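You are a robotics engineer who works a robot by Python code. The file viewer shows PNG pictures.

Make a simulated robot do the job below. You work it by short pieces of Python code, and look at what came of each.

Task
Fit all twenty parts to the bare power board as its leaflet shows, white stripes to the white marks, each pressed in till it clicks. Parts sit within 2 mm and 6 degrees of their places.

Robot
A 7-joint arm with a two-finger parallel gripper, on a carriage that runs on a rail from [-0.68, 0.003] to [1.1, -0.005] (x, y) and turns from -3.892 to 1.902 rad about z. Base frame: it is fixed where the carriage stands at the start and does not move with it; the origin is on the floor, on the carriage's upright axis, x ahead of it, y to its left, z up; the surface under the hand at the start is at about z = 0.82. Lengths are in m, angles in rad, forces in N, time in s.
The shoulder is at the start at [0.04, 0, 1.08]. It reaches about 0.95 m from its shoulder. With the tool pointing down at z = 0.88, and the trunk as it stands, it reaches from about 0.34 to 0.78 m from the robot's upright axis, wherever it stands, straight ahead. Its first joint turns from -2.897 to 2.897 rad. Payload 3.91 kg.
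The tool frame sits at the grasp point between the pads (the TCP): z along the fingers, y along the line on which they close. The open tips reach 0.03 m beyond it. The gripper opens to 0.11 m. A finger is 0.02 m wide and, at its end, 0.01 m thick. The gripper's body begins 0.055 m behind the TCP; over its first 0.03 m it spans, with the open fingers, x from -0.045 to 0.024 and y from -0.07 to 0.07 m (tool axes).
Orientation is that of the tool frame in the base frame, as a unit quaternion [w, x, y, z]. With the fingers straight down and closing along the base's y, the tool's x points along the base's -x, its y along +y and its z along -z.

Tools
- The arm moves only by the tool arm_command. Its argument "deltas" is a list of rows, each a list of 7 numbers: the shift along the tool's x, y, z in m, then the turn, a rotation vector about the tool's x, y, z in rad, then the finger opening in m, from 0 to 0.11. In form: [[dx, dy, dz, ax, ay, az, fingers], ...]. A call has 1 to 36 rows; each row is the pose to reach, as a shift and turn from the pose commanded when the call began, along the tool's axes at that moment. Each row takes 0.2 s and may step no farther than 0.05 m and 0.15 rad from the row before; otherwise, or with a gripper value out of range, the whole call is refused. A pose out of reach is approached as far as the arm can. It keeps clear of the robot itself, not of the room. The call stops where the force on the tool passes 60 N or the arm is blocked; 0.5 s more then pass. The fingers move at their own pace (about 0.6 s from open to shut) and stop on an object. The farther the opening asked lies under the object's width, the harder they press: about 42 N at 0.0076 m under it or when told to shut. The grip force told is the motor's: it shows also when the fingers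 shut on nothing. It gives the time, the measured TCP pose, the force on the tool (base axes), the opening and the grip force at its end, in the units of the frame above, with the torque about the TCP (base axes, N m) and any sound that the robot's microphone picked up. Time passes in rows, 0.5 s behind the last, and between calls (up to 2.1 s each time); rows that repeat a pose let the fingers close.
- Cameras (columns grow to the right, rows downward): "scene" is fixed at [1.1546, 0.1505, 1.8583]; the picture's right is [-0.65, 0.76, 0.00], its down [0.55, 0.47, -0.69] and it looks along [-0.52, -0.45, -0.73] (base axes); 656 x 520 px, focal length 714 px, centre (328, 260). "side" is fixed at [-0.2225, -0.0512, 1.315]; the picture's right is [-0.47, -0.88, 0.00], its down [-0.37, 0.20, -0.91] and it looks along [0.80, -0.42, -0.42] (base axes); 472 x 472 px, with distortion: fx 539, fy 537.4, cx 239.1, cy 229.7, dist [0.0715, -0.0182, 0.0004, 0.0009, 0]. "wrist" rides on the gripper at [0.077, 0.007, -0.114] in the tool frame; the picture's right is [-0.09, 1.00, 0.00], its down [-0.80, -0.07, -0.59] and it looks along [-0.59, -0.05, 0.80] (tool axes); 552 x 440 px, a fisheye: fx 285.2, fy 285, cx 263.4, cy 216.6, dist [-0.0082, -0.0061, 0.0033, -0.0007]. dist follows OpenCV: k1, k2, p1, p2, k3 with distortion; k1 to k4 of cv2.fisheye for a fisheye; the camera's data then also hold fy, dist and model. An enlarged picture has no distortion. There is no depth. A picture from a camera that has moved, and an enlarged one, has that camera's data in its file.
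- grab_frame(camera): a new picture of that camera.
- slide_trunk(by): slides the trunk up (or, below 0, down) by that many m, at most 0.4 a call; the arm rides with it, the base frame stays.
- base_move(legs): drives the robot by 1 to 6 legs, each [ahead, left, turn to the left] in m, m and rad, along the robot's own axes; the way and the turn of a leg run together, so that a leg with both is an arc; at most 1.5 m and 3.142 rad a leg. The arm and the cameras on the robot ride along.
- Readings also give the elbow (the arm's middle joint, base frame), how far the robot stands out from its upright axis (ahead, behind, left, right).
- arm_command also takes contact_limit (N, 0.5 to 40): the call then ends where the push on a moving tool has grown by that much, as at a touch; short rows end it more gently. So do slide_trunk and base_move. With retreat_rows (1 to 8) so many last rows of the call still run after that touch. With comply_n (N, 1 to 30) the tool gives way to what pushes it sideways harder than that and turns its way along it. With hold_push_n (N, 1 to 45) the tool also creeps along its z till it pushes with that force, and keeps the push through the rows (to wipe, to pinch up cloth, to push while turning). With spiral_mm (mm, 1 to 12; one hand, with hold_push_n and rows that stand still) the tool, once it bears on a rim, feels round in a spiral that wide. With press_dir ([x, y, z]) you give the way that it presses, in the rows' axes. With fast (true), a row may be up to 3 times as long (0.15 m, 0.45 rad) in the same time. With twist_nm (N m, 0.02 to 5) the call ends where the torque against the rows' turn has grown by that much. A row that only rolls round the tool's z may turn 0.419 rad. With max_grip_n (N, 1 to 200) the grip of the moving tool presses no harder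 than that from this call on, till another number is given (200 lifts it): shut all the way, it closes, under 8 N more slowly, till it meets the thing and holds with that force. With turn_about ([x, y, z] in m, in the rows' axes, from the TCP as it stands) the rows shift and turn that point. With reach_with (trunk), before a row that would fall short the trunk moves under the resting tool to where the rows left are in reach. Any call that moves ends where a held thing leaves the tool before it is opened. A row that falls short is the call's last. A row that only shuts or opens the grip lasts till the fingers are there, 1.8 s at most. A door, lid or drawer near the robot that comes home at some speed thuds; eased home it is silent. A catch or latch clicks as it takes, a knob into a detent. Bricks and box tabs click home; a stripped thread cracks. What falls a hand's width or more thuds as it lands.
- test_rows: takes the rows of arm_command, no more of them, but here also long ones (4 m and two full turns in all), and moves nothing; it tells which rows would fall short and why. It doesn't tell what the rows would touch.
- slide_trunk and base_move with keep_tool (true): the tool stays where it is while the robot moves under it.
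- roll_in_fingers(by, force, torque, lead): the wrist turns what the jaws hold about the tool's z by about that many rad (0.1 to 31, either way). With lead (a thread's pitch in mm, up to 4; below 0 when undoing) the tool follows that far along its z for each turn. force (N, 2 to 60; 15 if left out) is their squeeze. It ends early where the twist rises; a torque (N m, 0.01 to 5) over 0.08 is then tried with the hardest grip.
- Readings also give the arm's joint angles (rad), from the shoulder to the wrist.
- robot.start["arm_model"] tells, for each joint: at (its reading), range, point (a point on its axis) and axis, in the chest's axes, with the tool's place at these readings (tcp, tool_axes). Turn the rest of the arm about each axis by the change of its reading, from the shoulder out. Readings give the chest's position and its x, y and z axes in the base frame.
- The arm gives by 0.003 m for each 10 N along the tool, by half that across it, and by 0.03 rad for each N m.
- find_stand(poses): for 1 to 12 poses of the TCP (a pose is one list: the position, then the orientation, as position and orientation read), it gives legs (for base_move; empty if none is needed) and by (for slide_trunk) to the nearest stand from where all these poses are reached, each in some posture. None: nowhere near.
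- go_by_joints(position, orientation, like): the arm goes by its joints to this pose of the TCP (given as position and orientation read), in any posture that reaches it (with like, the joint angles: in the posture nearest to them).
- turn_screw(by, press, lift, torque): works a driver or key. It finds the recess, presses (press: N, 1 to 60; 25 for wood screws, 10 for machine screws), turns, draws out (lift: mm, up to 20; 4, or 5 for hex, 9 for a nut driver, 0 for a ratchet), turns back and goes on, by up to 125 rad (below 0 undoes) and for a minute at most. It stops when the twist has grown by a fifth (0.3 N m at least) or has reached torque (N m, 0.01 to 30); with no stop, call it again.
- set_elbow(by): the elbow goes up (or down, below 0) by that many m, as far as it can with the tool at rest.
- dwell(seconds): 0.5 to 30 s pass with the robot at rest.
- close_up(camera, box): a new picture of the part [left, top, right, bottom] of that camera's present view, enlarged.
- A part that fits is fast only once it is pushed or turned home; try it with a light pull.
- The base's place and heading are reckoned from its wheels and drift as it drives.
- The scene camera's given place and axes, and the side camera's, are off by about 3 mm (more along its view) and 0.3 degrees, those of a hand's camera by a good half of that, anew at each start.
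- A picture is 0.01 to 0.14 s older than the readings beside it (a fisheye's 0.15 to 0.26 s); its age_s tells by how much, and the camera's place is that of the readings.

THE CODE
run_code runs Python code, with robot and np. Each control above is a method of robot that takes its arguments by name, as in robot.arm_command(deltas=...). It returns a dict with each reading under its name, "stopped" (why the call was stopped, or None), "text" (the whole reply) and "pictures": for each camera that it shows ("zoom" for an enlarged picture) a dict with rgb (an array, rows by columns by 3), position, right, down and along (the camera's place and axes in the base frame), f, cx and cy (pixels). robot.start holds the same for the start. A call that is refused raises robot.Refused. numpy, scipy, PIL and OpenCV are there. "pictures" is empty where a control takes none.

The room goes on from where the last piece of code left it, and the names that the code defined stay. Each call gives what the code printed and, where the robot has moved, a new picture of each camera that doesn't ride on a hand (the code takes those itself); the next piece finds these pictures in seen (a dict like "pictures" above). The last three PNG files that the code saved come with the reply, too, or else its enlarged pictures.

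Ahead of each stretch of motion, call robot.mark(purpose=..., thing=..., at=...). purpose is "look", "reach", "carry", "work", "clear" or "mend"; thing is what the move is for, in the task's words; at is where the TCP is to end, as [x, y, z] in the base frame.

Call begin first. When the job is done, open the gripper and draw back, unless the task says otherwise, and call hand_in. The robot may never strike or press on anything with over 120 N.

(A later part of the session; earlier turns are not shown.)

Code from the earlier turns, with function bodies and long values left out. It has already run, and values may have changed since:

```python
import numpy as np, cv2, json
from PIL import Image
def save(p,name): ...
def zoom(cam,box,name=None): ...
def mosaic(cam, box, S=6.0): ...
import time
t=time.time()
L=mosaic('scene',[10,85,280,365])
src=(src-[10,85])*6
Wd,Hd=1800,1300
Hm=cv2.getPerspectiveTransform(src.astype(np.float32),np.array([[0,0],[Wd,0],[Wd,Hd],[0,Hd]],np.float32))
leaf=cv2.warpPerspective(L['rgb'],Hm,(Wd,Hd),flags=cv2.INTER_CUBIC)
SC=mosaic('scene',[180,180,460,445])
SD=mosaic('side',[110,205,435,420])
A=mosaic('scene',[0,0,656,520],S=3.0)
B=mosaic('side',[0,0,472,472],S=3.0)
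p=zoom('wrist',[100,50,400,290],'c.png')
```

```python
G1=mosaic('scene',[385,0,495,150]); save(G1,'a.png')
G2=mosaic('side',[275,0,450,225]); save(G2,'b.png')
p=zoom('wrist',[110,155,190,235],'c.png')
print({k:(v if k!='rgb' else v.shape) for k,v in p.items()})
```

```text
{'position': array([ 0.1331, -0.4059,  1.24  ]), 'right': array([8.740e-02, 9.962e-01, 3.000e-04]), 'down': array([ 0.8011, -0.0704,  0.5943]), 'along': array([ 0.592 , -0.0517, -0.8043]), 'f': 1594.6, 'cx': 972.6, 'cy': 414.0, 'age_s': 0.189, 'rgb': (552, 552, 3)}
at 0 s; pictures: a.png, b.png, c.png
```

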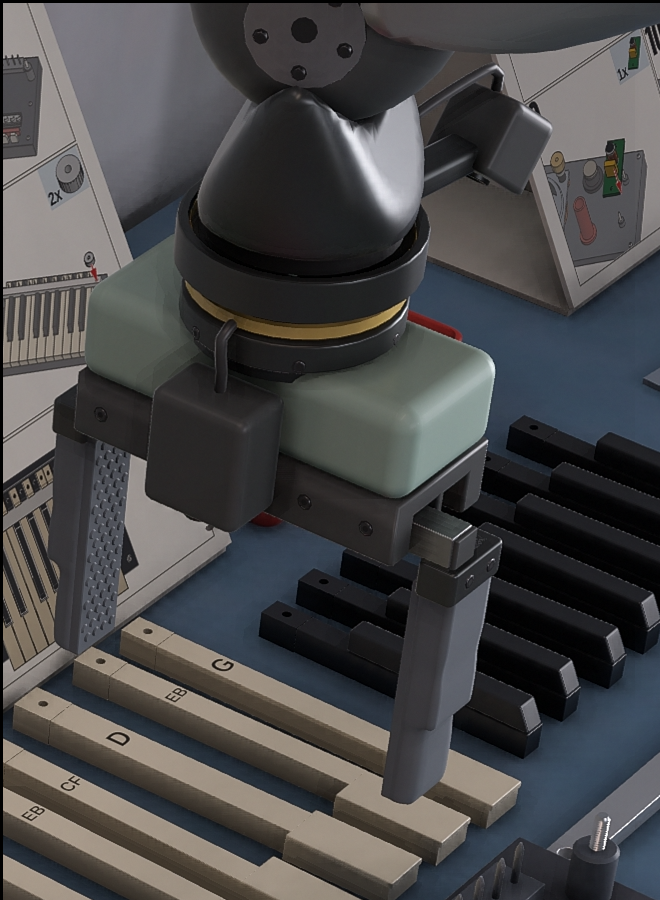

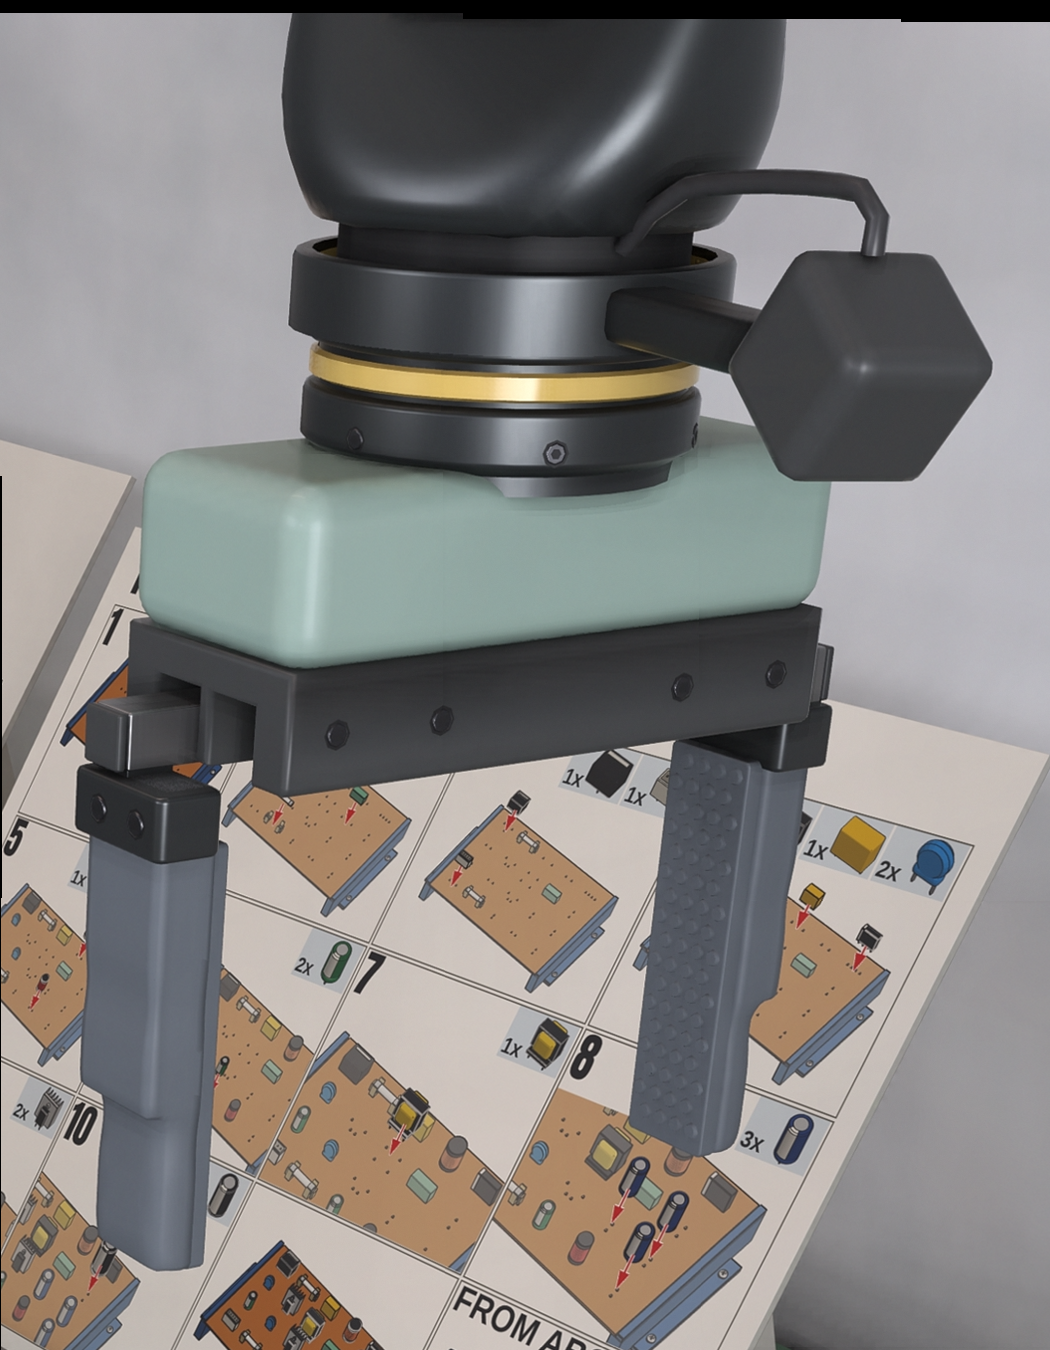

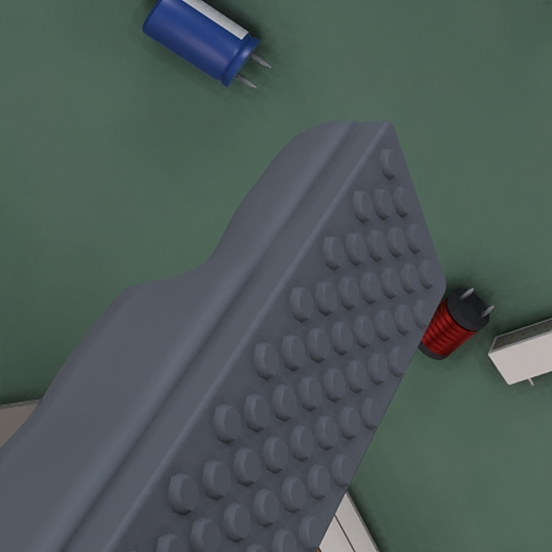

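```python
from scipy.spatial.transform import Rotation as Rot
from scipy.optimize import least_squares
np.set_printoptions(precision=4,suppress=True,linewidth=160)
def camR(p):
    R=np.array([p['right'],p['down'],p['along']],float).T
    U,_,Vt=np.linalg.svd(R); return U@Vt
def proj(p,X):
    X=np.asarray(X,float); c=(X-p['position'])@camR(p)
    return np.stack([p['cx']+p['f']*c[...,0]/c[...,2]-0.5,p['cy']+p['f']*c[...,1]/c[...,2]-0.5],-1)
def ray(p,uv):
    uv=np.asarray(uv,float)
    d=np.stack([(uv[...,0]+0.5-p['cx'])/p['f'],(uv[...,1]+0.5-p['cy'])/p['f'],np.ones(uv.shape[:-1])],-1)@camR(p).T
    return d/np.linalg.norm(d,axis=-1,keepdims=True)
def onz(p,uv,z):
    d=ray(p,uv); t=(z-p['position'][2])/d[...,2]
    return p['position']+d*t[...,None]
def tri(obs):
    A=np.zeros((3,3));b=np.zeros(3)
    for p,uv in obs:
        d=ray(p,uv);M=np.eye(3)-np.outer(d,d);A+=M;b+=M@p['position']
    X=np.linalg.solve(A,b)
    e=[np.linalg.norm(np.cross(X-p['position'],ray(p,uv))) for p,uv in obs]
    return X,np.array(e)
def blob(img,uv,r=4,ry=None):
    g=img.astype(float).mean(2); u,v=uv
    ry=ry or r
    for it in range(4):
        x0,y0=int(round(u)),int(round(v)); R=int(max(r,ry))+2
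        yy,xx=np.mgrid[y0-R:y0+R+1,x0-R:x0+R+1]
        pa=g[y0-R:y0+R+1,x0-R:x0+R+1]
        m=((xx-u)/r)**2+((yy-v)/ry)**2<=1
        th=(pa[m].min()+np.percentile(pa[m],85))/2
        w=np.clip(th+0.2*(th-pa[m].min())-pa,0,None)*m
        u,v=(w*xx).sum()/w.sum(),(w*yy).sum()/w.sum()
    return np.array([u,v])
hs={'AC':[(164,1151),(205,1116),(207,1151)],'CX':[(388,975),(430,939)],'L1':[(498,881),(523,859)],
'BR':[(589,803),(602,791),(615,780),(629,768)],'CY1':[(275,1225),(300,1203)],'S1':[(364,1130),(409,1091),(400,1132),(414,1119)],
'T1':[(461,1029),(504,992),(500,1059),(543,1020)],'R':[(579,957),(627,914)],'C400':[(689,841),(714,857)],'C16a':[(378,1284),(390,1294)],
'CY2':[(481,1201),(505,1180)],'S2':[(566,1107),(609,1068),(601,1109),(615,1096)],'C25a':[(689,996),(708,1009)],'C25b':[(787,908),(806,920)],
'DC':[(465,1384),(501,1350)],'C16b':[(690,1162),(703,1171)],'L2':[(788,1081),(806,1063)],'C25c':[(884,974),(903,987)]}
hd={'AC':[(497,85),None,(482,98)],'CX':[(586,180),(608,202)],'L1':[(646,235),(661,248)],'BR':[(701,285),(709,293),(718,301),(726,309)],
'CY1':[(388,111),(399,122)],'S1':[(446,151),(463,171),(427,162),(433,168)],'T1':[(503,198),(525,219),(458,207),(480,229)],'R':[(532,253),(559,280)],
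'C400':[(617,320),(588,327)],'C16a':[(297,136),(283,139)],'CY2':[(329,180),(339,192)],'S2':[(383,224),(404,246),(367,236),(373,244)],
'C25a':[(443,292),(421,295)],'C25b':[(498,349),(475,354)],'DC':[(176,151),(190,167)],'C16b':[(276,261),(261,264)],'L2':[(312,313),(321,325)],'C25c':[(379,377),(356,383)]}
HS={k:[blob(SC['rgb'],uv,5,4.5) for uv in v] for k,v in hs.items()}
HD={k:[None if uv is None else blob(SD['rgb'],uv,4.5,2.8) for uv in v] for k,v in hd.items()}
for k in HS:
    for a,b in zip(HS[k],HD[k]):
        if b is None: continue
        X,e=tri([(SC,a),(SD,b)]); print(k,X,e*1000)
```

```text
AC [ 0.7585 -0.4567  0.8477] [0.7789 0.7789]
AC [ 0.7506 -0.4476  0.8477] [0.7497 0.7497]
CX [ 0.6734 -0.4526  0.8472] [0.769 0.769]
CX [ 0.6559 -0.4526  0.8471] [0.8004 0.8004]
L1 [ 0.6272 -0.4526  0.8469] [0.8046 0.8046]
L1 [ 0.6162 -0.4526  0.8468] [0.7574 0.7574]
BR [ 0.5877 -0.4526  0.8466] [0.78 0.78]
BR [ 0.5817 -0.4526  0.8466] [0.8014 0.8014]
BR [ 0.5757 -0.4526  0.8465] [0.7943 0.7943]
BR [ 0.5697 -0.4526  0.8465] [0.7865 0.7865]
CY1 [ 0.7555 -0.4145  0.8479] [0.6316 0.6316]
CY1 [ 0.746  -0.4144  0.8478] [0.5689 0.5689]
S1 [ 0.7168 -0.4184  0.8476] [0.5934 0.5934]
S1 [ 0.6988 -0.4184  0.8475] [0.6281 0.6281]
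S1 [ 0.7107 -0.4104  0.8477] [0.5884 0.5884]
S1 [ 0.7048 -0.4104  0.8476] [0.5594 0.5594]
T1 [ 0.6738 -0.4224  0.8474] [0.6244 0.6244]
T1 [ 0.6558 -0.4224  0.8472] [0.6252 0.6252]
T1 [ 0.6738 -0.4063  0.8474] [0.5325 0.5325]
T1 [ 0.6559 -0.4063  0.8473] [0.5382 0.5382]
R [ 0.6323 -0.4144  0.8471] [0.5769 0.5769]
R [ 0.6114 -0.4143  0.847 ] [0.5715 0.5715]
C400 [ 0.5788 -0.4194  0.8467] [0.6153 0.6153]
C400 [ 0.5789 -0.4093  0.8468] [0.5602 0.5602]
C16a [ 0.7508 -0.3787  0.848 ] [0.4396 0.4396]
C16a [ 0.7508 -0.3737  0.848 ] [0.3862 0.3862]
CY2 [ 0.7126 -0.3762  0.8478] [0.3752 0.3752]
CY2 [ 0.7031 -0.3761  0.8478] [0.3954 0.3954]
S2 [ 0.6739 -0.3802  0.8475] [0.3988 0.3988]
S2 [ 0.6559 -0.3801  0.8474] [0.383 0.383]
S2 [ 0.6679 -0.3721  0.8475] [0.3687 0.3687]
S2 [ 0.662  -0.3721  0.8475] [0.3486 0.3486]
C25a [ 0.622  -0.3799  0.8472] [0.3983 0.3983]
C25a [ 0.622  -0.3723  0.8472] [0.3304 0.3304]
C25b [ 0.579  -0.3799  0.8469] [0.3715 0.3715]
C25b [ 0.579  -0.3723  0.8469] [0.3453 0.3453]
DC [ 0.7579 -0.338   0.8482] [0.2028 0.2028]
DC [ 0.7438 -0.3382  0.848 ] [0.2791 0.2791]
C16b [ 0.665  -0.3404  0.8477] [0.1633 0.1633]
C16b [ 0.665  -0.3354  0.8477] [0.1307 0.1307]
L2 [ 0.6261 -0.3379  0.8474] [0.1489 0.1489]
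L2 [ 0.6181 -0.3379  0.8473] [0.1407 0.1407]
C25c [ 0.5791 -0.3416  0.8471] [0.1432 0.1432]
C25c [ 0.5791 -0.3341  0.8471] [0.1108 0.1108]
at 0 s; pictures: none, as the robot has not moved
```

```python
# nominal board (mm): column index from -x, row index from far (-y)
CELL={'BR':(0,0),'L1':(1,0),'CX':(2,0),'F1':(3,0),'AC':(4,0),'C400':(0,1),'R':(1,1),'T1':(2,1),'S1':(3,1),'CY1':(4,1),
'C25b':(0,2),'C25a':(1,2),'S2':(2,2),'CY2':(3,2),'C16a':(4,2),'C25c':(0,3),'L2':(1,3),'C16b':(2,3),'F2':(3,3),'DC':(4,3)}
OFF={'AC':[(8,-4),(-8,-4),(0,5)],'CX':[(8.75,0),(-8.75,0)],'L1':[(5.5,0),(-5.5,0)],'BR':[(9,0),(3,0),(-3,0),(-9,0)],
'CY1':[(4.75,0),(-4.75,0)],'CY2':[(4.75,0),(-4.75,0)],'S1':[(9,-4),(-9,-4),(3,4),(-3,4)],'S2':[(9,-4),(-9,-4),(3,4),(-3,4)],
'T1':[(9,-8),(-9,-8),(9,8),(-9,8)],'R':[(10.5,0),(-10.5,0)],'C400':[(0,-5),(0,5)],'C16a':[(0,-2.5),(0,2.5)],'C16b':[(0,-2.5),(0,2.5)],
'C25a':[(0,-3.75),(0,3.75)],'C25b':[(0,-3.75),(0,3.75)],'C25c':[(0,-3.75),(0,3.75)],'DC':[(7,0),(-7,0)],'L2':[(4,0),(-4,0)]}
def cellxy(k): return np.array([(CELL[k][0]-2)*43,(CELL[k][1]-1.5)*38.])/1000
fs=[(1169,322),(1191,334),(1263,375),(1274,382),(1111,387),(1092,403),(1366,425),(1353,437),(1458,464),(1468,485),(1457,495),(1427,494),(1028,459),(1014,471),(1299,487),(1288,497),(1277,507),(1266,517),(1091,537),(1391,542),(1360,572),(1185,565),(1219,585),(1033,589),(1023,597),(840,604),(863,618),(1114,622),(1158,650),(1082,651),(1127,679),(1287,626),(1306,637),(950,662),(934,676),(1021,720),(1048,737)]
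fd=[(1262,839),(1229,850),(1121,887),(1103,894),(1157,761),(1135,740),(982,948),(965,930),(863,1007),(819,1002),(806,986),(825,960),(1063,672),(1047,657),(901,857),(888,844),(876,830),(864,817),None,(759,903),(725,862),(823,736),(774,751),(853,625),(844,616),(908,507),(879,516),(767,664),(705,683),(739,634),(678,652),(676,781),(649,790),(781,551),(768,538),(669,574),(633,584)]
FS=[blob(SC['rgb'],a,6,6) for a,b in zip(fs,fd) if b]; FD=[blob(SD['rgb'],b,8,5.5) for b in fd if b]
def corr(p,x):
    q=dict(p); R=Rot.from_rotvec(x[3:6]).as_matrix()@camR(p)
    q['position']=p['position']+x[:3]; q['right'],q['down'],q['along']=R.T; return q
def bpt(b,xy):
    c,s=np.cos(b[3]),np.sin(b[3]); xy=np.asarray(xy)
    return np.stack([b[0]+c*xy[...,0]-s*xy[...,1],b[1]+s*xy[...,0]+c*xy[...,1],b[2]+0*xy[...,0]],-1)
BH=[(k,i,cellxy(k)+np.array(o)/1000) for k in OFF for i,o in enumerate(OFF[k])]
def res(x):
    a=corr(SC,x[:6]);d=corr(SD,x[6:12]);b=x[12:16];zf=x[16];r=[]
    for k,i,xy in BH:
        X=bpt(b,xy); r+=list((proj(a,X)-HS[k][i])/0.3)
        if HD[k][i] is not None: r+=list((proj(d,X)-HD[k][i])/0.3)
    r+=list(((onz(a,np.array(FS),zf)-onz(d,np.array(FD),zf))[:,:2]/0.0002).ravel())
    r+=list(x[:3]/0.003)+list(x[3:6]/0.004)+list(x[6:9]/0.003)+list(x[9:12]/0.004)
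    return np.array(r)
x0=np.r_[np.zeros(12),0.665,-0.395,0.847,0,0.834]
s=least_squares(res,x0,x_scale=0.001); xcal=s.x; print(s.x, np.sqrt(np.mean(s.fun**2)))
print(np.sqrt(np.diag(np.linalg.inv(s.jac.T@s.jac))))
sc=corr(SC,xcal[:6]); sd=corr(SD,xcal[6:12]); BOARD=xcal[12:16].copy()
for k,i,xy in BH:
    print(k,i,((onz(sc,HS[k][i],BOARD[2])-bpt(BOARD,xy))*1000)[:2].round(2),end='; ')
print()
print(onz(sc,np.array(FS),xcal[16]))
```

```text
[ 0.0004  0.0017  0.0003 -0.0023  0.0066 -0.0045 -0.0004 -0.0017 -0.0003 -0.      0.001   0.0003  0.6556 -0.3939  0.8509 -0.0048  0.8348] 0.34136224088689276
[0.0021 0.0026 0.0022 0.0005 0.0004 0.0021 0.0021 0.0026 0.0022 0.0004 0.0003 0.0021 0.0023 0.0022 0.0021 0.0021 0.0021]
AC 0 [-0.01 -0.01]; AC 1 [-0.   -0.03]; AC 2 [-0.01 -0.  ]; CX 0 [ 0.01 -0.02]; CX 1 [ 0.01 -0.  ]; L1 0 [0.   0.01]; L1 1 [0.02 0.01]; BR 0 [0.04 0.02]; BR 1 [-0.01  0.03]; BR 2 [0.04 0.01]; BR 3 [0.04 0.01]; CY1 0 [0.01 0.  ]; CY1 1 [ 0.   -0.01]; CY2 0 [ 0.01 -0.  ]; CY2 1 [-0.01  0.02]; S1 0 [0.03 0.01]; S1 1 [0.01 0.01]; S1 2 [-0.02  0.02]; S1 3 [ 0.02 -0.02]; S2 0 [ 0.   -0.02]; S2 1 [-0.01 -0.02]; S2 2 [-0. -0.]; S2 3 [ 0.01 -0.  ]; T1 0 [0.   0.02]; T1 1 [0.05 0.04]; T1 2 [0.   0.01]; T1 3 [0.01 0.01]; R 0 [ 0.01 -0.01]; R 1 [ 0.   -0.02]; C400 0 [-0.01  0.03]; C400 1 [-0.    0.02]; C16a 0 [0.   0.01]; C16a 1 [0.01 0.01]; C16b 0 [-0.04 -0.  ]; C16b 1 [-0.05 -0.03]; C25a 0 [-0.01  0.01]; C25a 1 [-0.03 -0.01]; C25b 0 [0.01 0.01]; C25b 1 [-0.02  0.02]; C25c 0 [-0.03 -0.  ]; C25c 1 [-0.04  0.02]; DC 0 [ 0.03 -0.02]; DC 1 [ 0.   -0.03]; L2 0 [-0.05  0.  ]; L2 1 [-0.02 -0.02]; 
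[[ 0.2841 -0.4537  0.8348]
 [ 0.2842 -0.4443  0.8348]
 [ 0.2844 -0.4135  0.8348]
 [ 0.2844 -0.4085  0.8348]
 [ 0.3222 -0.4492  0.8348]
 [ 0.3322 -0.4493  0.8348]
 [ 0.2809 -0.373   0.8348]
 [ 0.2884 -0.3731  0.8348]
 [ 0.2758 -0.339   0.8348]
 [ 0.2818 -0.331   0.8348]
 [ 0.2878 -0.3311  0.8348]
 [ 0.2938 -0.3391  0.8348]
 [ 0.3665 -0.4494  0.8348]
 [ 0.374  -0.4495  0.8348]
 [ 0.3186 -0.3731  0.8348]
 [ 0.3246 -0.3731  0.8348]
 [ 0.3306 -0.3732  0.8348]
 [ 0.3366 -0.3733  0.8348]
 [ 0.319  -0.3352  0.8348]
 [ 0.3365 -0.3353  0.8348]
 [ 0.3706 -0.3805  0.8348]
 [ 0.3706 -0.3664  0.8348]
 [ 0.4109 -0.4117  0.8348]
 [ 0.4159 -0.4116  0.8348]
 [ 0.4562 -0.4546  0.8348]
 [ 0.4563 -0.4451  0.8348]
 [ 0.4056 -0.3826  0.8348]
 [ 0.4056 -0.3647  0.8348]
 [ 0.4215 -0.3827  0.8348]
 [ 0.4217 -0.3647  0.8348]
 [ 0.3708 -0.3392  0.8348]
 [ 0.3708 -0.3317  0.8348]
 [ 0.4524 -0.4118  0.8348]
 [ 0.4604 -0.4119  0.8348]
 [ 0.4566 -0.3794  0.8348]
 [ 0.4566 -0.3684  0.8348]]
at 0 s; pictures: none, as the robot has not moved
```

```python
from PIL import ImageDraw, ImageFont
def crop(p,X,half=60,k=4):
    uv=proj(p,X); l,t=int(round(uv[0]-half)),int(round(uv[1]-half))
    M=np.array([[k,0,-(l)*k+(k-1)/2],[0,k,-(t)*k+(k-1)/2]],float)
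    img=cv2.warpAffine(p['rgb'],M,(int(2*half*k),int(2*half*k)),flags=cv2.INTER_CUBIC)
    q=dict(p); q.update(rgb=img,f=p['f']*k,cx=(p['cx']-l)*k,cy=(p['cy']-t)*k); return q
def bright(img,g=0.75): return (255*(img/255.)**g).astype(np.uint8)
def grid(img,step=50,label=None):
    im=Image.fromarray(img); d=ImageDraw.Draw(im)
    for x in range(0,im.width,step):
        d.line([x,0,x,6],fill=(255,255,0)); d.text((x+2,6),str(x),fill=(255,255,0))
    for y in range(step,im.height,step):
        d.line([0,y,6,y],fill=(255,255,0)); d.text((8,y-5),str(y),fill=(255,255,0))
    if label: d.text((im.width-90,im.height-15),label,fill=(255,255,255))
    return np.array(im)
def tile(imgs,n):
    h=max(i.shape[0] for i in imgs);w=max(i.shape[1] for i in imgs)
    out=np.zeros((h*((len(imgs)+n-1)//n),w*n,3),np.uint8)
    for j,i in enumerate(imgs): out[(j//n)*h:(j//n)*h+i.shape[0],(j%n)*w:(j%n)*w+i.shape[1]]=i
    return out
rough={'R':((1014,228),(1534,803)),'Fa':((617,505),(1163,453)),'Fb':((1130,485),(965,717)),'AC':((1189,722),(559,638)),'DC':((692,375),(1343,525)),
'CX':((1404,789),(397,828)),'CYa':((1320,318),(1255,1025)),'CYb':((863,779),(688,503)),'L1':((1257,897),(330,673)),'L2':((669,320),(1436,521)),
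'Ga':((1082,279),(1403,825)),'Gb':((899,1243),(150,406)),'T1':((692,685),(835,395)),'Ba':((770,123),(1794,655)),'Bb':((904,825),(600,500)),'Bc':((1304,430),(952,828)),
'Sa':((382,592),(1062,275)),'Sb':((438,738),(865,270)),'K':((1481,338),(1117,1132))}
C0={}
for k,(a,b) in rough.items():
    X,e=tri([(sc,a),(sd,b)]); C0[k]=X; print(k,X,e*1000)
CR={}
def sheet(keys,name):
    ims=[]
    for k in keys:
        CR[k]=(crop(sc,C0[k],62.5,4),crop(sd,C0[k],100 if k in('K',) else 83.33,2.5 if k in('K',) else 3))
        ims+=[bright(CR[k][0]['rgb']),bright(CR[k][1]['rgb'])]
    ims=[grid(cv2.resize(i,(500,500)) if i.shape[0]>500 else i,50,keys[j//2]) for j,i in enumerate(ims)]
    save(tile(ims,4),name)
sheet(['R','Fa','Fb','AC','DC','CX'],'a.png')
sheet(['CYa','CYb','L1','L2','Ga','Gb'],'b.png')
sheet(['T1','Ba','Bb','Bc','Sa','Sb','K'],'c.png')
```

```text
R [ 0.2741 -0.5299  0.8257] [0.129 0.129]
Fa [ 0.463  -0.5466  0.8239] [0.1409 0.1409]
Fb [ 0.3568 -0.414   0.8383] [0.0847 0.0847]
AC [ 0.4296 -0.3344  0.8438] [0.0873 0.0873]
DC [ 0.4026 -0.5675  0.8257] [0.2029 0.2029]
CX [ 0.3958 -0.2748  0.8266] [0.1297 0.1297]
CYa [ 0.2399 -0.421   0.8243] [0.0205 0.0205]
CYb [ 0.5011 -0.407   0.8255] [0.3263 0.3263]
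L1 [ 0.462  -0.2827  0.8299] [0.014 0.014]
L2 [ 0.3893 -0.5901  0.8278] [0.1947 0.1947]
Ga [ 0.2806 -0.4941  0.8273] [0.0177 0.0177]
Gb [ 0.6262 -0.2866  0.827 ] [0.1395 0.1395]
T1 [ 0.5159 -0.4644  0.8395] [0.5467 0.5467]
Ba [ 0.29   -0.6308  0.8284] [0.3759 0.3759]
Bb [ 0.5093 -0.3831  0.829 ] [0.0146 0.0146]
Bc [ 0.3074 -0.3804  0.8482] [0.1555 0.1555]
Sa [ 0.5509 -0.5668  0.8394] [0.5702 0.5702]
Sb [ 0.5827 -0.5113  0.8392] [0.4044 0.4044]
K [ 0.2186 -0.3691  0.8316] [0.1498 0.1498]
at 0 s; pictures: a.png, b.png, c.png
```

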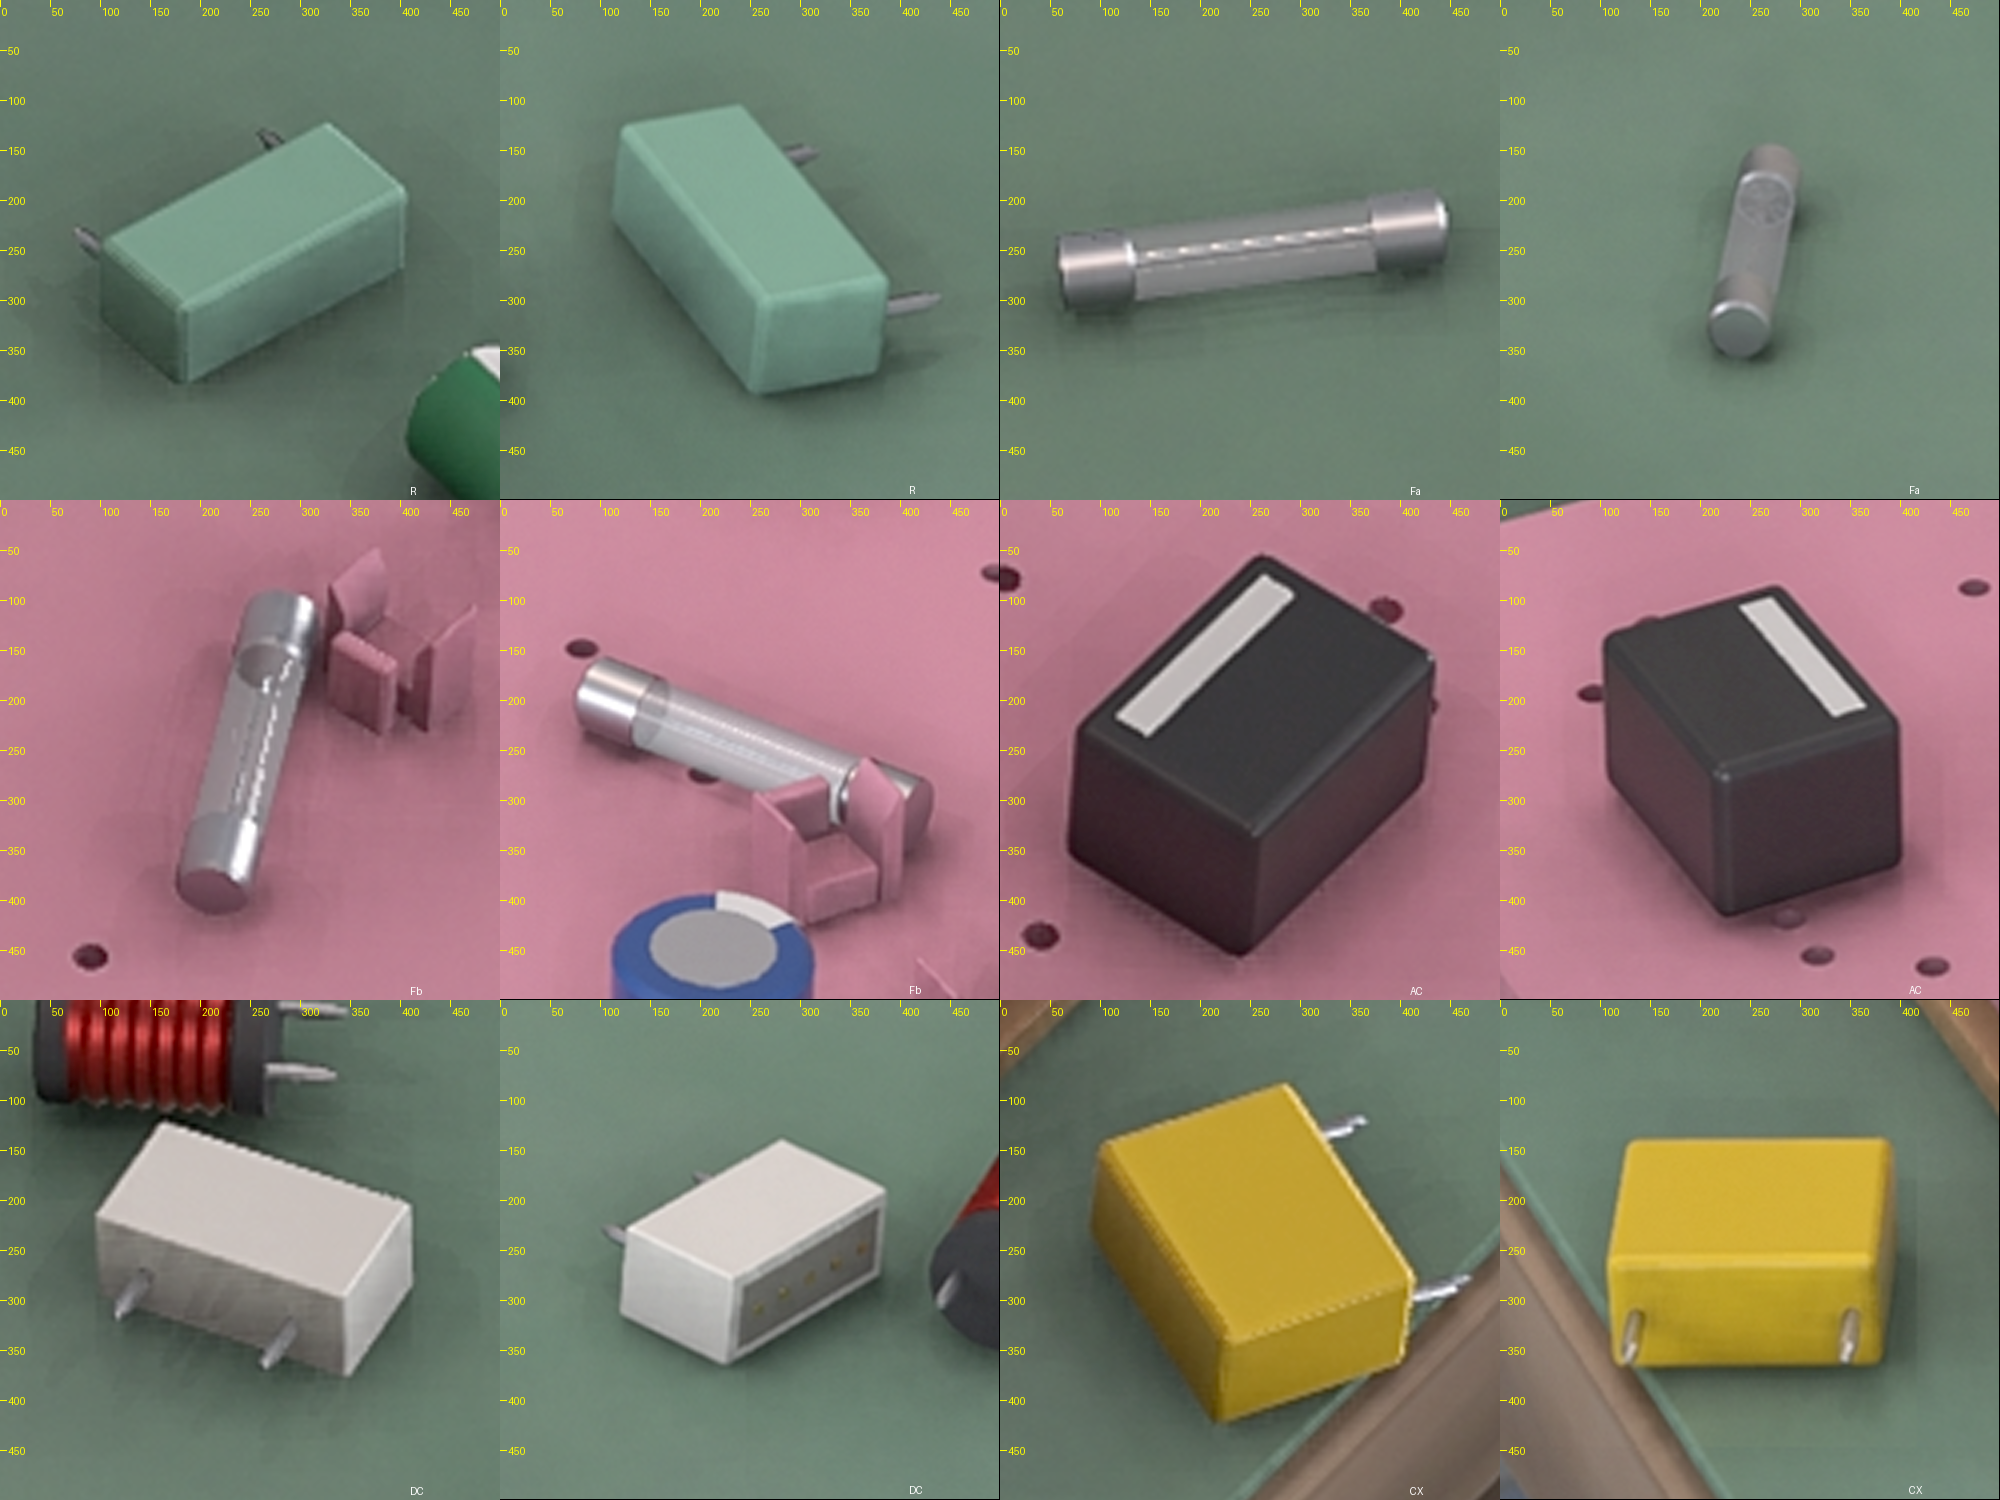

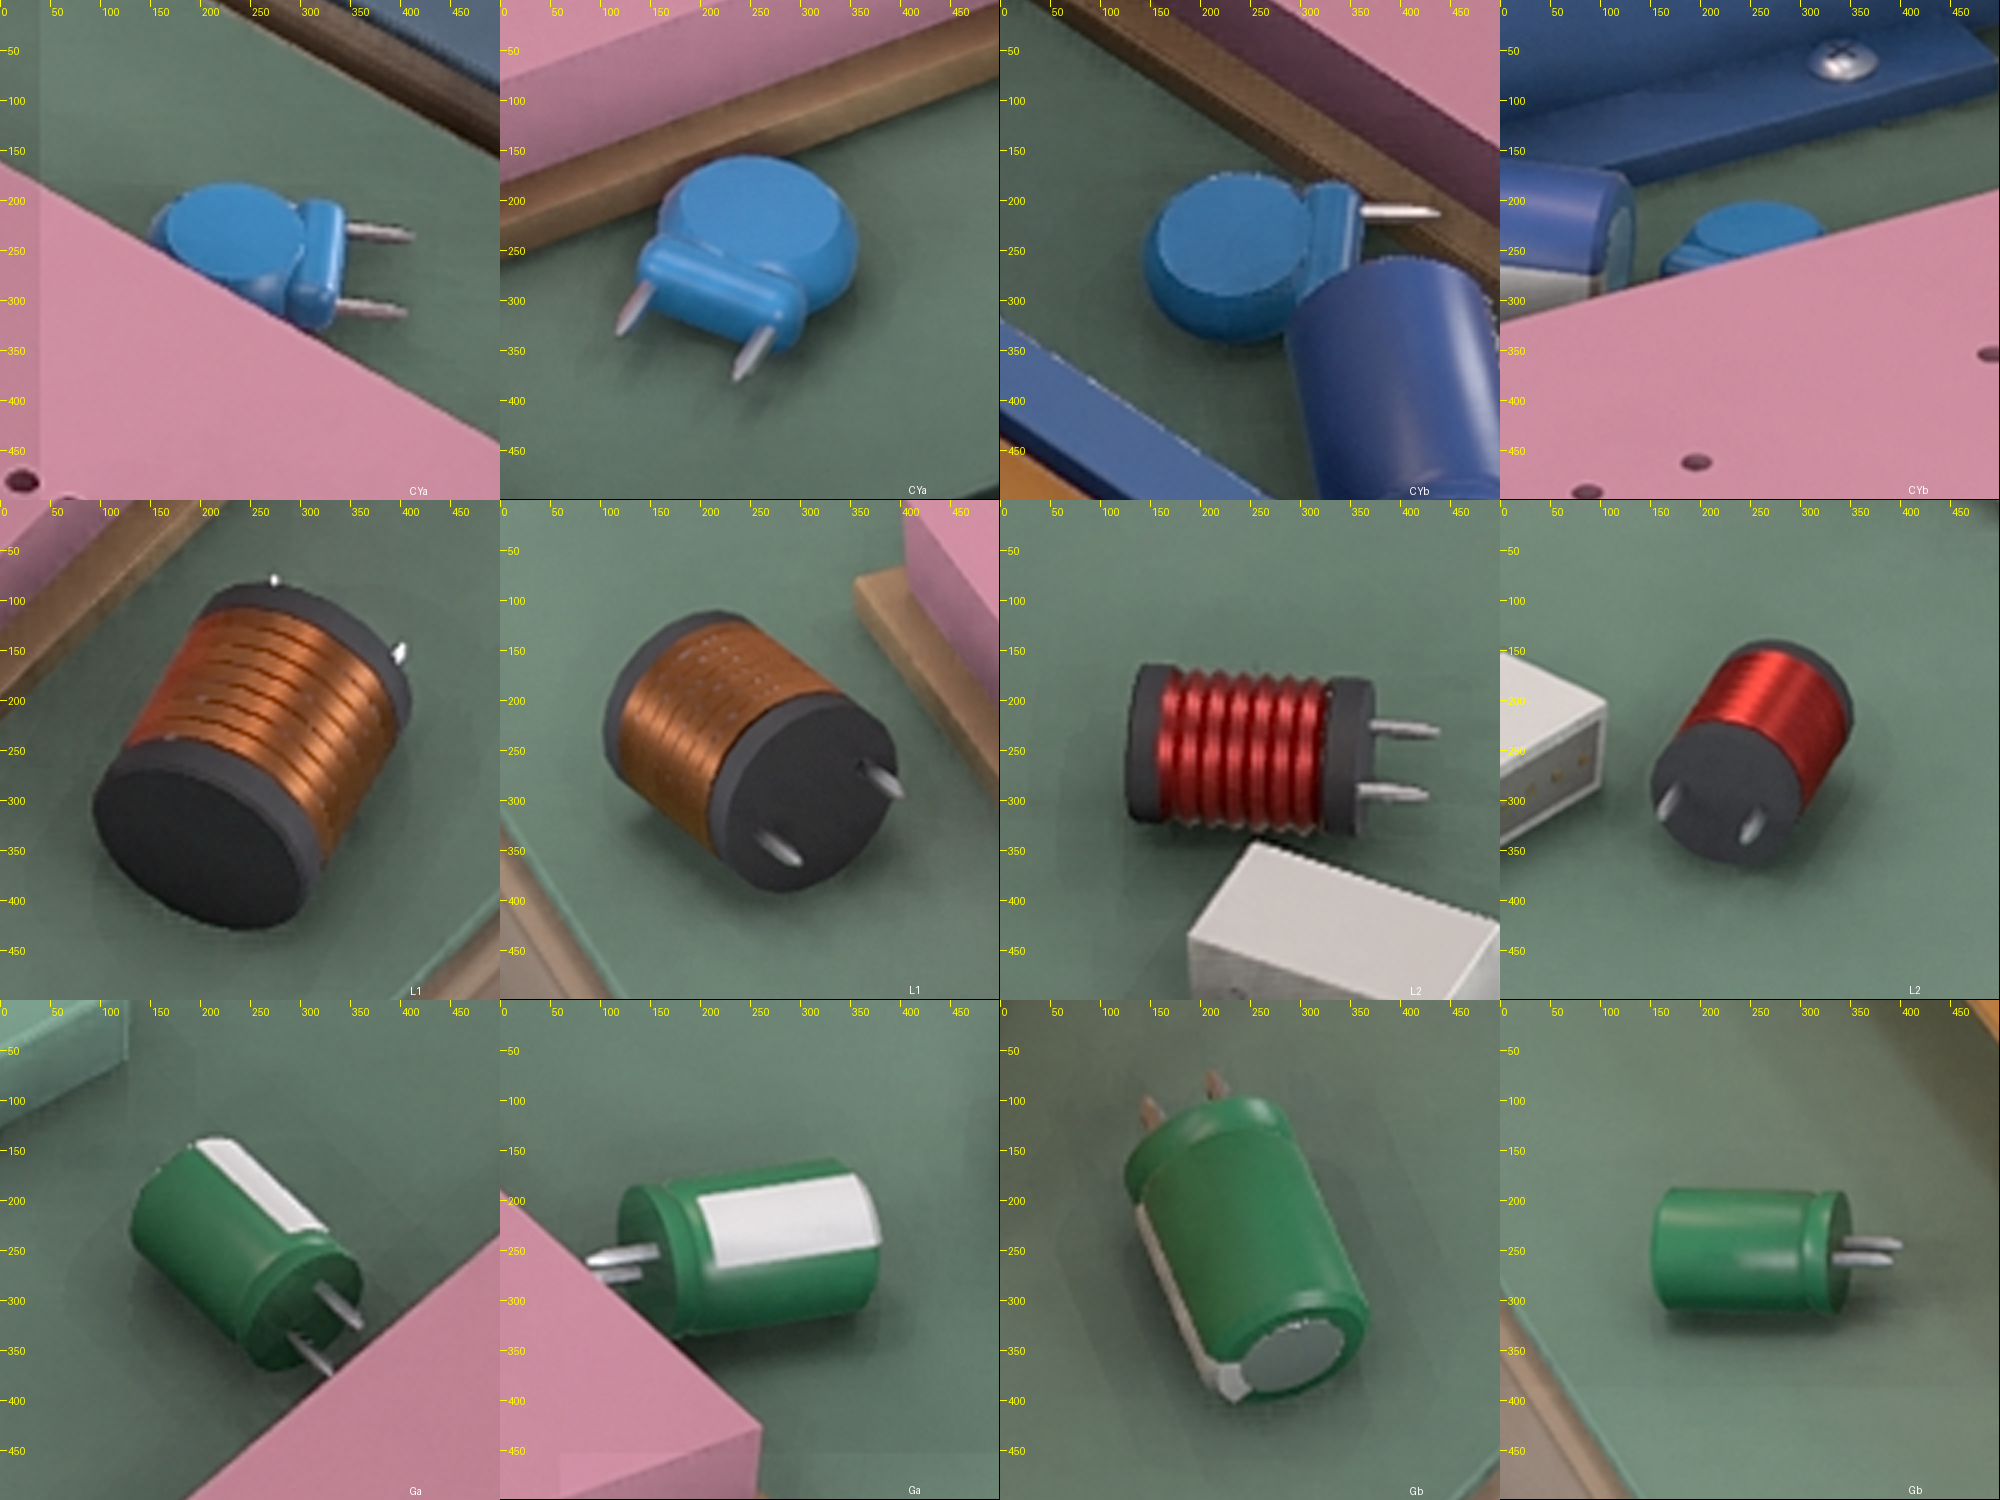

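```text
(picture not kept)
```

```python
def T2(k,a,b,s=1.0):
    X,e=tri([(CR[k][0],np.array(a)*s),(CR[k][1],np.array(b)*s)]); return X,e[0]
def show(k,prs,s=1.0):
    P=[]
    for a,b in prs:
        X,e=T2(k,a,b,s); P.append(X); print('  ',k,(X*1000).round(1),round(e*1000,2))
    P=np.array(P); print('   d:',(np.linalg.norm(np.diff(P,axis=0),axis=1)*1000).round(1)); return P
PT={}
PT['R']=show('R',[((328,122),(388,278)),((405,190),(260,300)),((185,307),(120,127)),((103,241),(240,104)),((77,230),(319,152)),((261,130),(440,298)),((184,385),(113,208)),((404,268),(252,394))])
PT['AC']=show('AC',[((263,53),(400,218)),((437,155),(222,272)),((254,335),(103,135)),((76,222),(277,85)),((243,457),(108,280)),((424,280),(225,417))])
PT['DC']=show('DC',[((163,121),(386,190)),((411,205),(233,277)),((345,298),(126,232)),((95,214),(282,139)),((115,318),(196,172)),((262,368),(104,226)),((347,377),(121,313)),((412,283),(227,365))])
PT['CX']=show('CX',[((285,82),(371,260)),((415,275),(107,262)),((228,342),(130,140)),((97,145),(390,139)),((366,120),(346,360)),((470,278),(127,360)),((402,362),(113,365))])
PT['CYa']=show('CYa',[((413,237),(236,380)),((408,312),(118,334)),((346,229),(269,329)),((337,305),(149,286)),((234,233),(259,204))])
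PT['L1']=show('L1',[((274,577),(402,796)),((404,645),(300,863))]) if False else show('L1',[((274,77),(402,296)),((404,145),(300,363))])
PT['L2']=show('L2',[((439,231),(244,341)),((428,295),(161,319)),((371,225),(258,309)),((358,290),(176,287))])
PT['Ga']=show('Ga',[((362,327),(87,260)),((318,286),(157,251)),((291,336),(140,272))])
PT['Gb']=show('Gb',[((147,96),(402,245)),((213,70),(393,261))])
s=2000/1932
PT['Ba']=show('Ba',[((218,384),(36,178)),((302,392),(29,236)),((215,334),(105,189)),((301,343),(98,245))])
PT['Bc']=show('Bc',[((263,139),(255,112))])
PT['Sa']=show('Sa',[((162,28),(366,113)),((388,155),(191,167)),((303,232),(137,131)),((82,103),(312,80)),((413,388),(186,398))])
PT['Sb']=show('Sb',[((77,141),(279,74)),((368,191),(158,155)),((408,95),(237,175)),((120,45),(353,98)),((394,419),(156,383))])
PT['T1']=show('T1',[((114,50),(383,102)),((237,13),(386,151)),((365,243),(104,151)),((240,293),(106,102))])
PT['Fa']=show('Fa',[((442,226),(238,328))])
```

```text
R [ 260.9 -532.3  830.7] 0.12
   R [ 263.5 -521.3  830.8] 0.06
   R [ 287.8 -526.6  830.7] 0.08
   R [ 285.7 -537.7  830.6] 0.0
   R [ 282.1 -543.6  825.9] 0.12
   R [ 261.6 -539.2  826. ] 0.02
   R [ 287.9 -526.7  821.9] 0.37
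   R [ 263.3 -521.4  821.4] 0.08
   d: [11.3 24.8 11.2  8.4 21.  29.5 25.2]
   AC [ 418.  -343.   851.1] 0.25
   AC [ 417.6 -326.2  851.1] 0.17
   AC [ 441.6 -325.7  851.3] 0.08
   AC [ 441.7 -342.7  851.5] 0.26
   AC [ 441.5 -325.8  836.5] 0.06
   AC [ 417.8 -326.2  836.3] 0.1
   d: [16.8 23.9 17.  22.7 23.7]
   DC [ 399.4 -580.5  830.6] 0.02
   DC [ 393.2 -557.6  830.7] 0.18
   DC [ 405.2 -554.3  830.3] 0.12
   DC [ 411.5 -577.3  830.7] 0.03
   DC [ 416.3 -570.9  826.1] 0.17
   DC [ 412.6 -557.4  825.9] 0.09
   DC [ 405.3 -554.5  821.1] 0.08
   DC [ 393.2 -557.8  821. ] 0.11
   d: [23.6 12.4 23.8  9.2 14.   9.3 12.6]
   CX [ 383.8 -280.7  831.7] 0.09
   CX [ 393.3 -261.6  831.8] 0.08
   CX [ 408.  -269.1  831.6] 0.13
   CX [ 398.4 -288.3  831.5] 0.01
   CX [ 378.9 -276.   826.5] 0.17
   CX [ 387.  -260.4  826.6] 0.09
   CX [ 393.5 -261.6  821.4] 0.05
   d: [21.4 16.5 21.5 23.6 17.6  8.5]
   CYa [ 228.9 -411.9  823.9] 0.03
   CYa [ 236.9 -406.7  824.1] 0.14
   CYa [ 232.  -416.9  824.2] 0.2
   CYa [ 240.2 -411.8  824.1] 0.11
   CYa [ 241.3 -422.4  827. ] 0.16
   d: [ 9.5 11.3  9.6 11. ]
   L1 [ 447.9 -291.4  830.8] 0.04
   L1 [ 445.3 -280.8  828.8] 0.13
   d: [11.1]
   L2 [ 377.  -579.5  827.8] 0.03
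   L2 [ 383.5 -574.9  827.9] 0.01
   L2 [ 380.5 -584.   828.1] 0.17
   L2 [ 387.2 -579.6  828.1] 0.12
   d: [8.  9.7 8. ]
   Ga [ 283.5 -479.5  829.4] 0.11
   Ga [ 282.  -485.5  829.3] 0.0
   Ga [ 284.7 -486.2  825. ] 0.12
   d: [6.2 5.1]
   Gb [ 620.9 -300.8  826.9] 0.04
   Gb [ 616.5 -298.4  827.7] 0.07
   d: [5.]
   Ba [ 306.4 -620.6  829.4] 0.16
   Ba [ 301.1 -615.2  828. ] 0.16
   Ba [ 301.9 -624.8  829.7] 0.04
   Ba [ 296.7 -619.1  828.5] 0.1
   d: [7.6 9.7 7.7]
   Bc [ 307.5 -380.4  861.5] 0.04
   d: []
   Sa [ 547.6 -578.5  854.8] 0.04
   Sa [ 545.6 -555.2  854.6] 0.04
   Sa [ 555.7 -554.7  854.4] 0.12
   Sa [ 557.3 -577.8  854.5] 0.06
   Sa [ 545.6 -555.6  826.8] 0.24
   d: [23.4 10.1 23.2 37.4]
   Sb [ 591.8 -519.6  854.6] 0.14
   Sb [ 581.  -498.9  854.6] 0.04
   Sb [ 572.1 -503.3  855. ] 0.25
   Sb [ 582.8 -523.7  854.8] 0.03
   Sb [ 580.9 -498.8  827.3] 0.11
   d: [23.4  9.9 23.1 37.2]
   T1 [ 515.6 -478.9  852.6] 0.13
   T1 [ 506.5 -474.1  852.6] 0.12
   T1 [ 518.6 -449.5  853.4] 0.37
   T1 [ 528.1 -454.3  852.8] 0.09
   d: [10.3 27.5 10.7]
   Fa [ 450.8 -536.6  824.2] 0.12
   d: []
at 0 s; pictures: none, as the robot has not moved
```

```python
a3=corr(A,xcal[:6]); b3=corr(B,xcal[6:12]); g1=corr(G1,xcal[:6]); g2=corr(G2,xcal[6:12])
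def pr(n,X): print(n,(np.array(X)*1000).round(1))
def t2(n,*obs):
    X,e=tri(obs); print(n,(X*1000).round(1),(e[0]*1000).round(2)); return X
t2('foam -x-y',(sc,(1176,250)),(sd,(1406,884)));t2('foam -x+y',(sc,(1575,476)),(sd,(777,1110)));t2('foam +x+y',(sc,(1143,896)),(sd,(383,588)));t2('foam +x-y',(sc,(732,627)),(sd,(918,444)))
t2('fbase -x+y',(sc,(1588,496)),(sd,(771,1165)));t2('fbase +x+y',(sc,(1144,929)),(sd,(365,618)))
t2('rail1 -x+y',(sc,(1032,951)),(sd,(327,445)));t2('rail1 -x-y',(sc,(637,685)),(sd,(824,323)));t2('rail1 +x+y',(sc,(1018,965)),(sd,(318,436)))
t2('rail2 -x-y',(sc,(77,1158)),(sd,(519,55)));t2('rail2 +x+y',(sc,(470,1497)),(sd,(82,131)))
pr('foot1',onz(sd,np.array([(431,530),(769,441),(416,511)]),0.825)); pr('foot1 low',onz(sd,np.array([(431,538),(769,449)]),0.821))
pr('foot2',onz(sc,np.array([(97,1301),(372,1528),(400,1503)]),0.825))
t2('leaf BR',(a3,(797,678)),(b3,(1117,842)));t2('leaf BL',(a3,(352,1070)),(b3,(730,619)));t2('leaf TR',(a3,(591,287)),(b3,(1350,377)))
pr('leaf base',onz(b3,np.array([(1117,848),(1324,767)]),0.821))
t2('key corner -y top',(a3,(1195,607)),(b3,(1132,1135)));t2('key corner +y top',(a3,(1406,720)),(b3,(771,1278)))
t2('key post top',(a3,(1256,580)),(b3,(1087,1111)))
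pr('key base low',onz(a3,np.array([(1193,631),(1403,743)]),0.821))
pr('keys',onz(a3,np.array([(1160,595),(1178,580),(972,495)]),0.832))
pr('leaf2 bottom',onz(a3,np.array([(950,503),(1270,270),(770,413)]),0.821))
t2('load top -x-y',(a3,(412,1173)),(b3,(590,582)));t2('load top -x+y',(a3,(690,1415)),(b3,(316,641)))
t2('blue plug top',(a3,(328,1293)),(b3,(491,520)));t2('yellow plug top',(a3,(457,1412)),(b3,(370,545)))
pr('table edge',onz(a3,np.array([(1415,787),(680,1553),(756,421),(0,905)]),0.821))
pr('clips foam',onz(sc,np.array([(909,553),(962,506),(1166,462),(1215,416)]),0.840))
T0=np.array(robot.start['position']); R0=Rot.from_quat([0,1,0,0]).as_matrix()
def tl(n,*obs):
    X,e=tri(obs); print(n,((X-T0)@R0*1000).round(1),(e[0]*1000).round(2))
tl('rail +x+y low',(g1,(478,502)),(g2,(290,797)))
tl('rail +x+y top',(g1,(488,440)),(g2,(298,672)))
tl('rail -x+y top',(g1,(400,500)),(g2,(132,618)))
tl('finger tip out -x',(g1,(408,803)),(g2,(100,1238)))
tl('finger tip out +x',(g1,(441,775)),(g2,(158,1268)))
tl('step +x',(g1,(470,700)),(g2,(157,1118)))
tl('step -x',(g1,(437,729)),(g2,(83,1083)))
tl('cam centre',(g1,(499,138)),(g2,(860,368)))
tl('finger2 tip in -x',(g1,(80,655)),(g2,(630,1125)))
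tl('finger2 tip in +x',(g1,(114,622)),(g2,(695,1155)))
for uv in [(147,490),(232,533),(273,500),(150,385),(245,425),(282,392)]:
    d=ray(g1,uv); X=g1['position']+d*((T0[0]+0.045-g1['position'][0])/d[0]); print('bump',uv,((X-T0)@R0*1000).round(1))
```

```text
foam -x-y [ 254.2 -473.6  834.9] 0.08
foam -x+y [ 255.3 -306.3  834.8] 0.13
foam +x+y [ 487.  -307.5  834.4] 0.21
foam +x-y [ 485.9 -475.   834.6] 0.28
fbase -x+y [ 251.1 -302.5  824.5] 0.22
fbase +x+y [ 490.4 -303.5  824.3] 0.27
rail1 -x+y [ 536.4 -311.4  852.9] 0.01
rail1 -x-y [ 535.  -470.2  852.8] 0.24
rail1 +x+y [ 542.9 -311.2  852.6] 0.14
rail2 -x-y [ 767.2 -471.7  852.1] 0.28
rail2 +x+y [ 773.7 -311.8  853.4] 0.7
foot1 [[ 523.1 -336.2  825. ]
 [ 522.6 -445.1  825. ]
 [ 534.7 -336.3  825. ]]
foot1 low [[ 525.1 -336.8  821. ]
 [ 524.5 -446.1  821. ]]
foot2 [[ 786.2 -447.8  825. ]
 [ 787.1 -337.7  825. ]
 [ 776.7 -337.3  825. ]]
leaf BR [ 403.7 -651.6  823.8] 2.34
leaf BL [ 819.5 -616.   823.9] 0.62
leaf TR [ 415.8 -799.1 1085.2] 0.76
leaf base [[ 403.4 -653.9  821. ]
 [ 421.  -842.8  821. ]]
key corner -y top [ 182.3 -469.7  843.2] 0.94
key corner +y top [ 183.7 -291.8  843.6] 0.19
key post top [ 169.3 -430.   881.5] 0.39
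key base low [[ 183.6 -467.9  821. ]
 [ 182.3 -291.3  821. ]]
keys [[ 178.1 -502.4  832. ]
 [ 156.4 -502.3  832. ]
 [ 178.8 -680.4  832. ]]
leaf2 bottom [[ 186.6 -695.9  821. ]
 [-235.6 -693.1  821. ]
 [ 193.7 -880.3  821. ]]
load top -x-y [ 853.6 -509.9  861.4] 1.23
load top -x+y [ 853.8 -294.8  854.7] 1.91
blue plug top [ 937.5 -463.2  894.3] 0.32
yellow plug top [ 937.  -364.7  890.3] 0.03
table edge [[ 212.4 -262.8  821. ]
 [ 899.3 -258.3  821. ]
 [ 208.6 -881.5  821. ]
 [ 881.5 -891.6  821. ]]
clips foam [[ 428.5 -449.   840. ]
 [ 401.2 -449.2  840. ]
 [ 342.1 -410.6  840. ]
 [ 314.6 -411.1  840. ]]
rail +x+y low [ 26.1  55.7 -56.5] 0.78
rail +x+y top [ 26.3  55.7 -76.4] 0.58
rail -x+y top [-18.8  55.9 -77.4] 0.56
finger tip out -x [-5.5 65.9 27.7] 0.26
finger tip out +x [12.1 65.8 27.1] 0.04
step +x [14.2 69.7 -1.1] 0.74
step -x [-5.5 71.2 -1.6] 0.23
cam centre [  90.    10.4 -126.9] 0.29
finger2 tip in -x [ -5.9 -54.3  28.1] 0.3
finger2 tip in +x [ 12.8 -54.6  27.1] 0.82
bump (147, 490) [-45.  -10.6 -66.6]
bump (232, 533) [-45.   18.8 -64.8]
bump (273, 500) [-45.   30.7 -80.3]
bump (150, 385) [-45.  -13.  -99.1]
bump (245, 425) [-45.   19.  -99.2]
bump (282, 392) [ -45.    29.4 -113.5]
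at 0 s; pictures: none, as the robot has not moved
```

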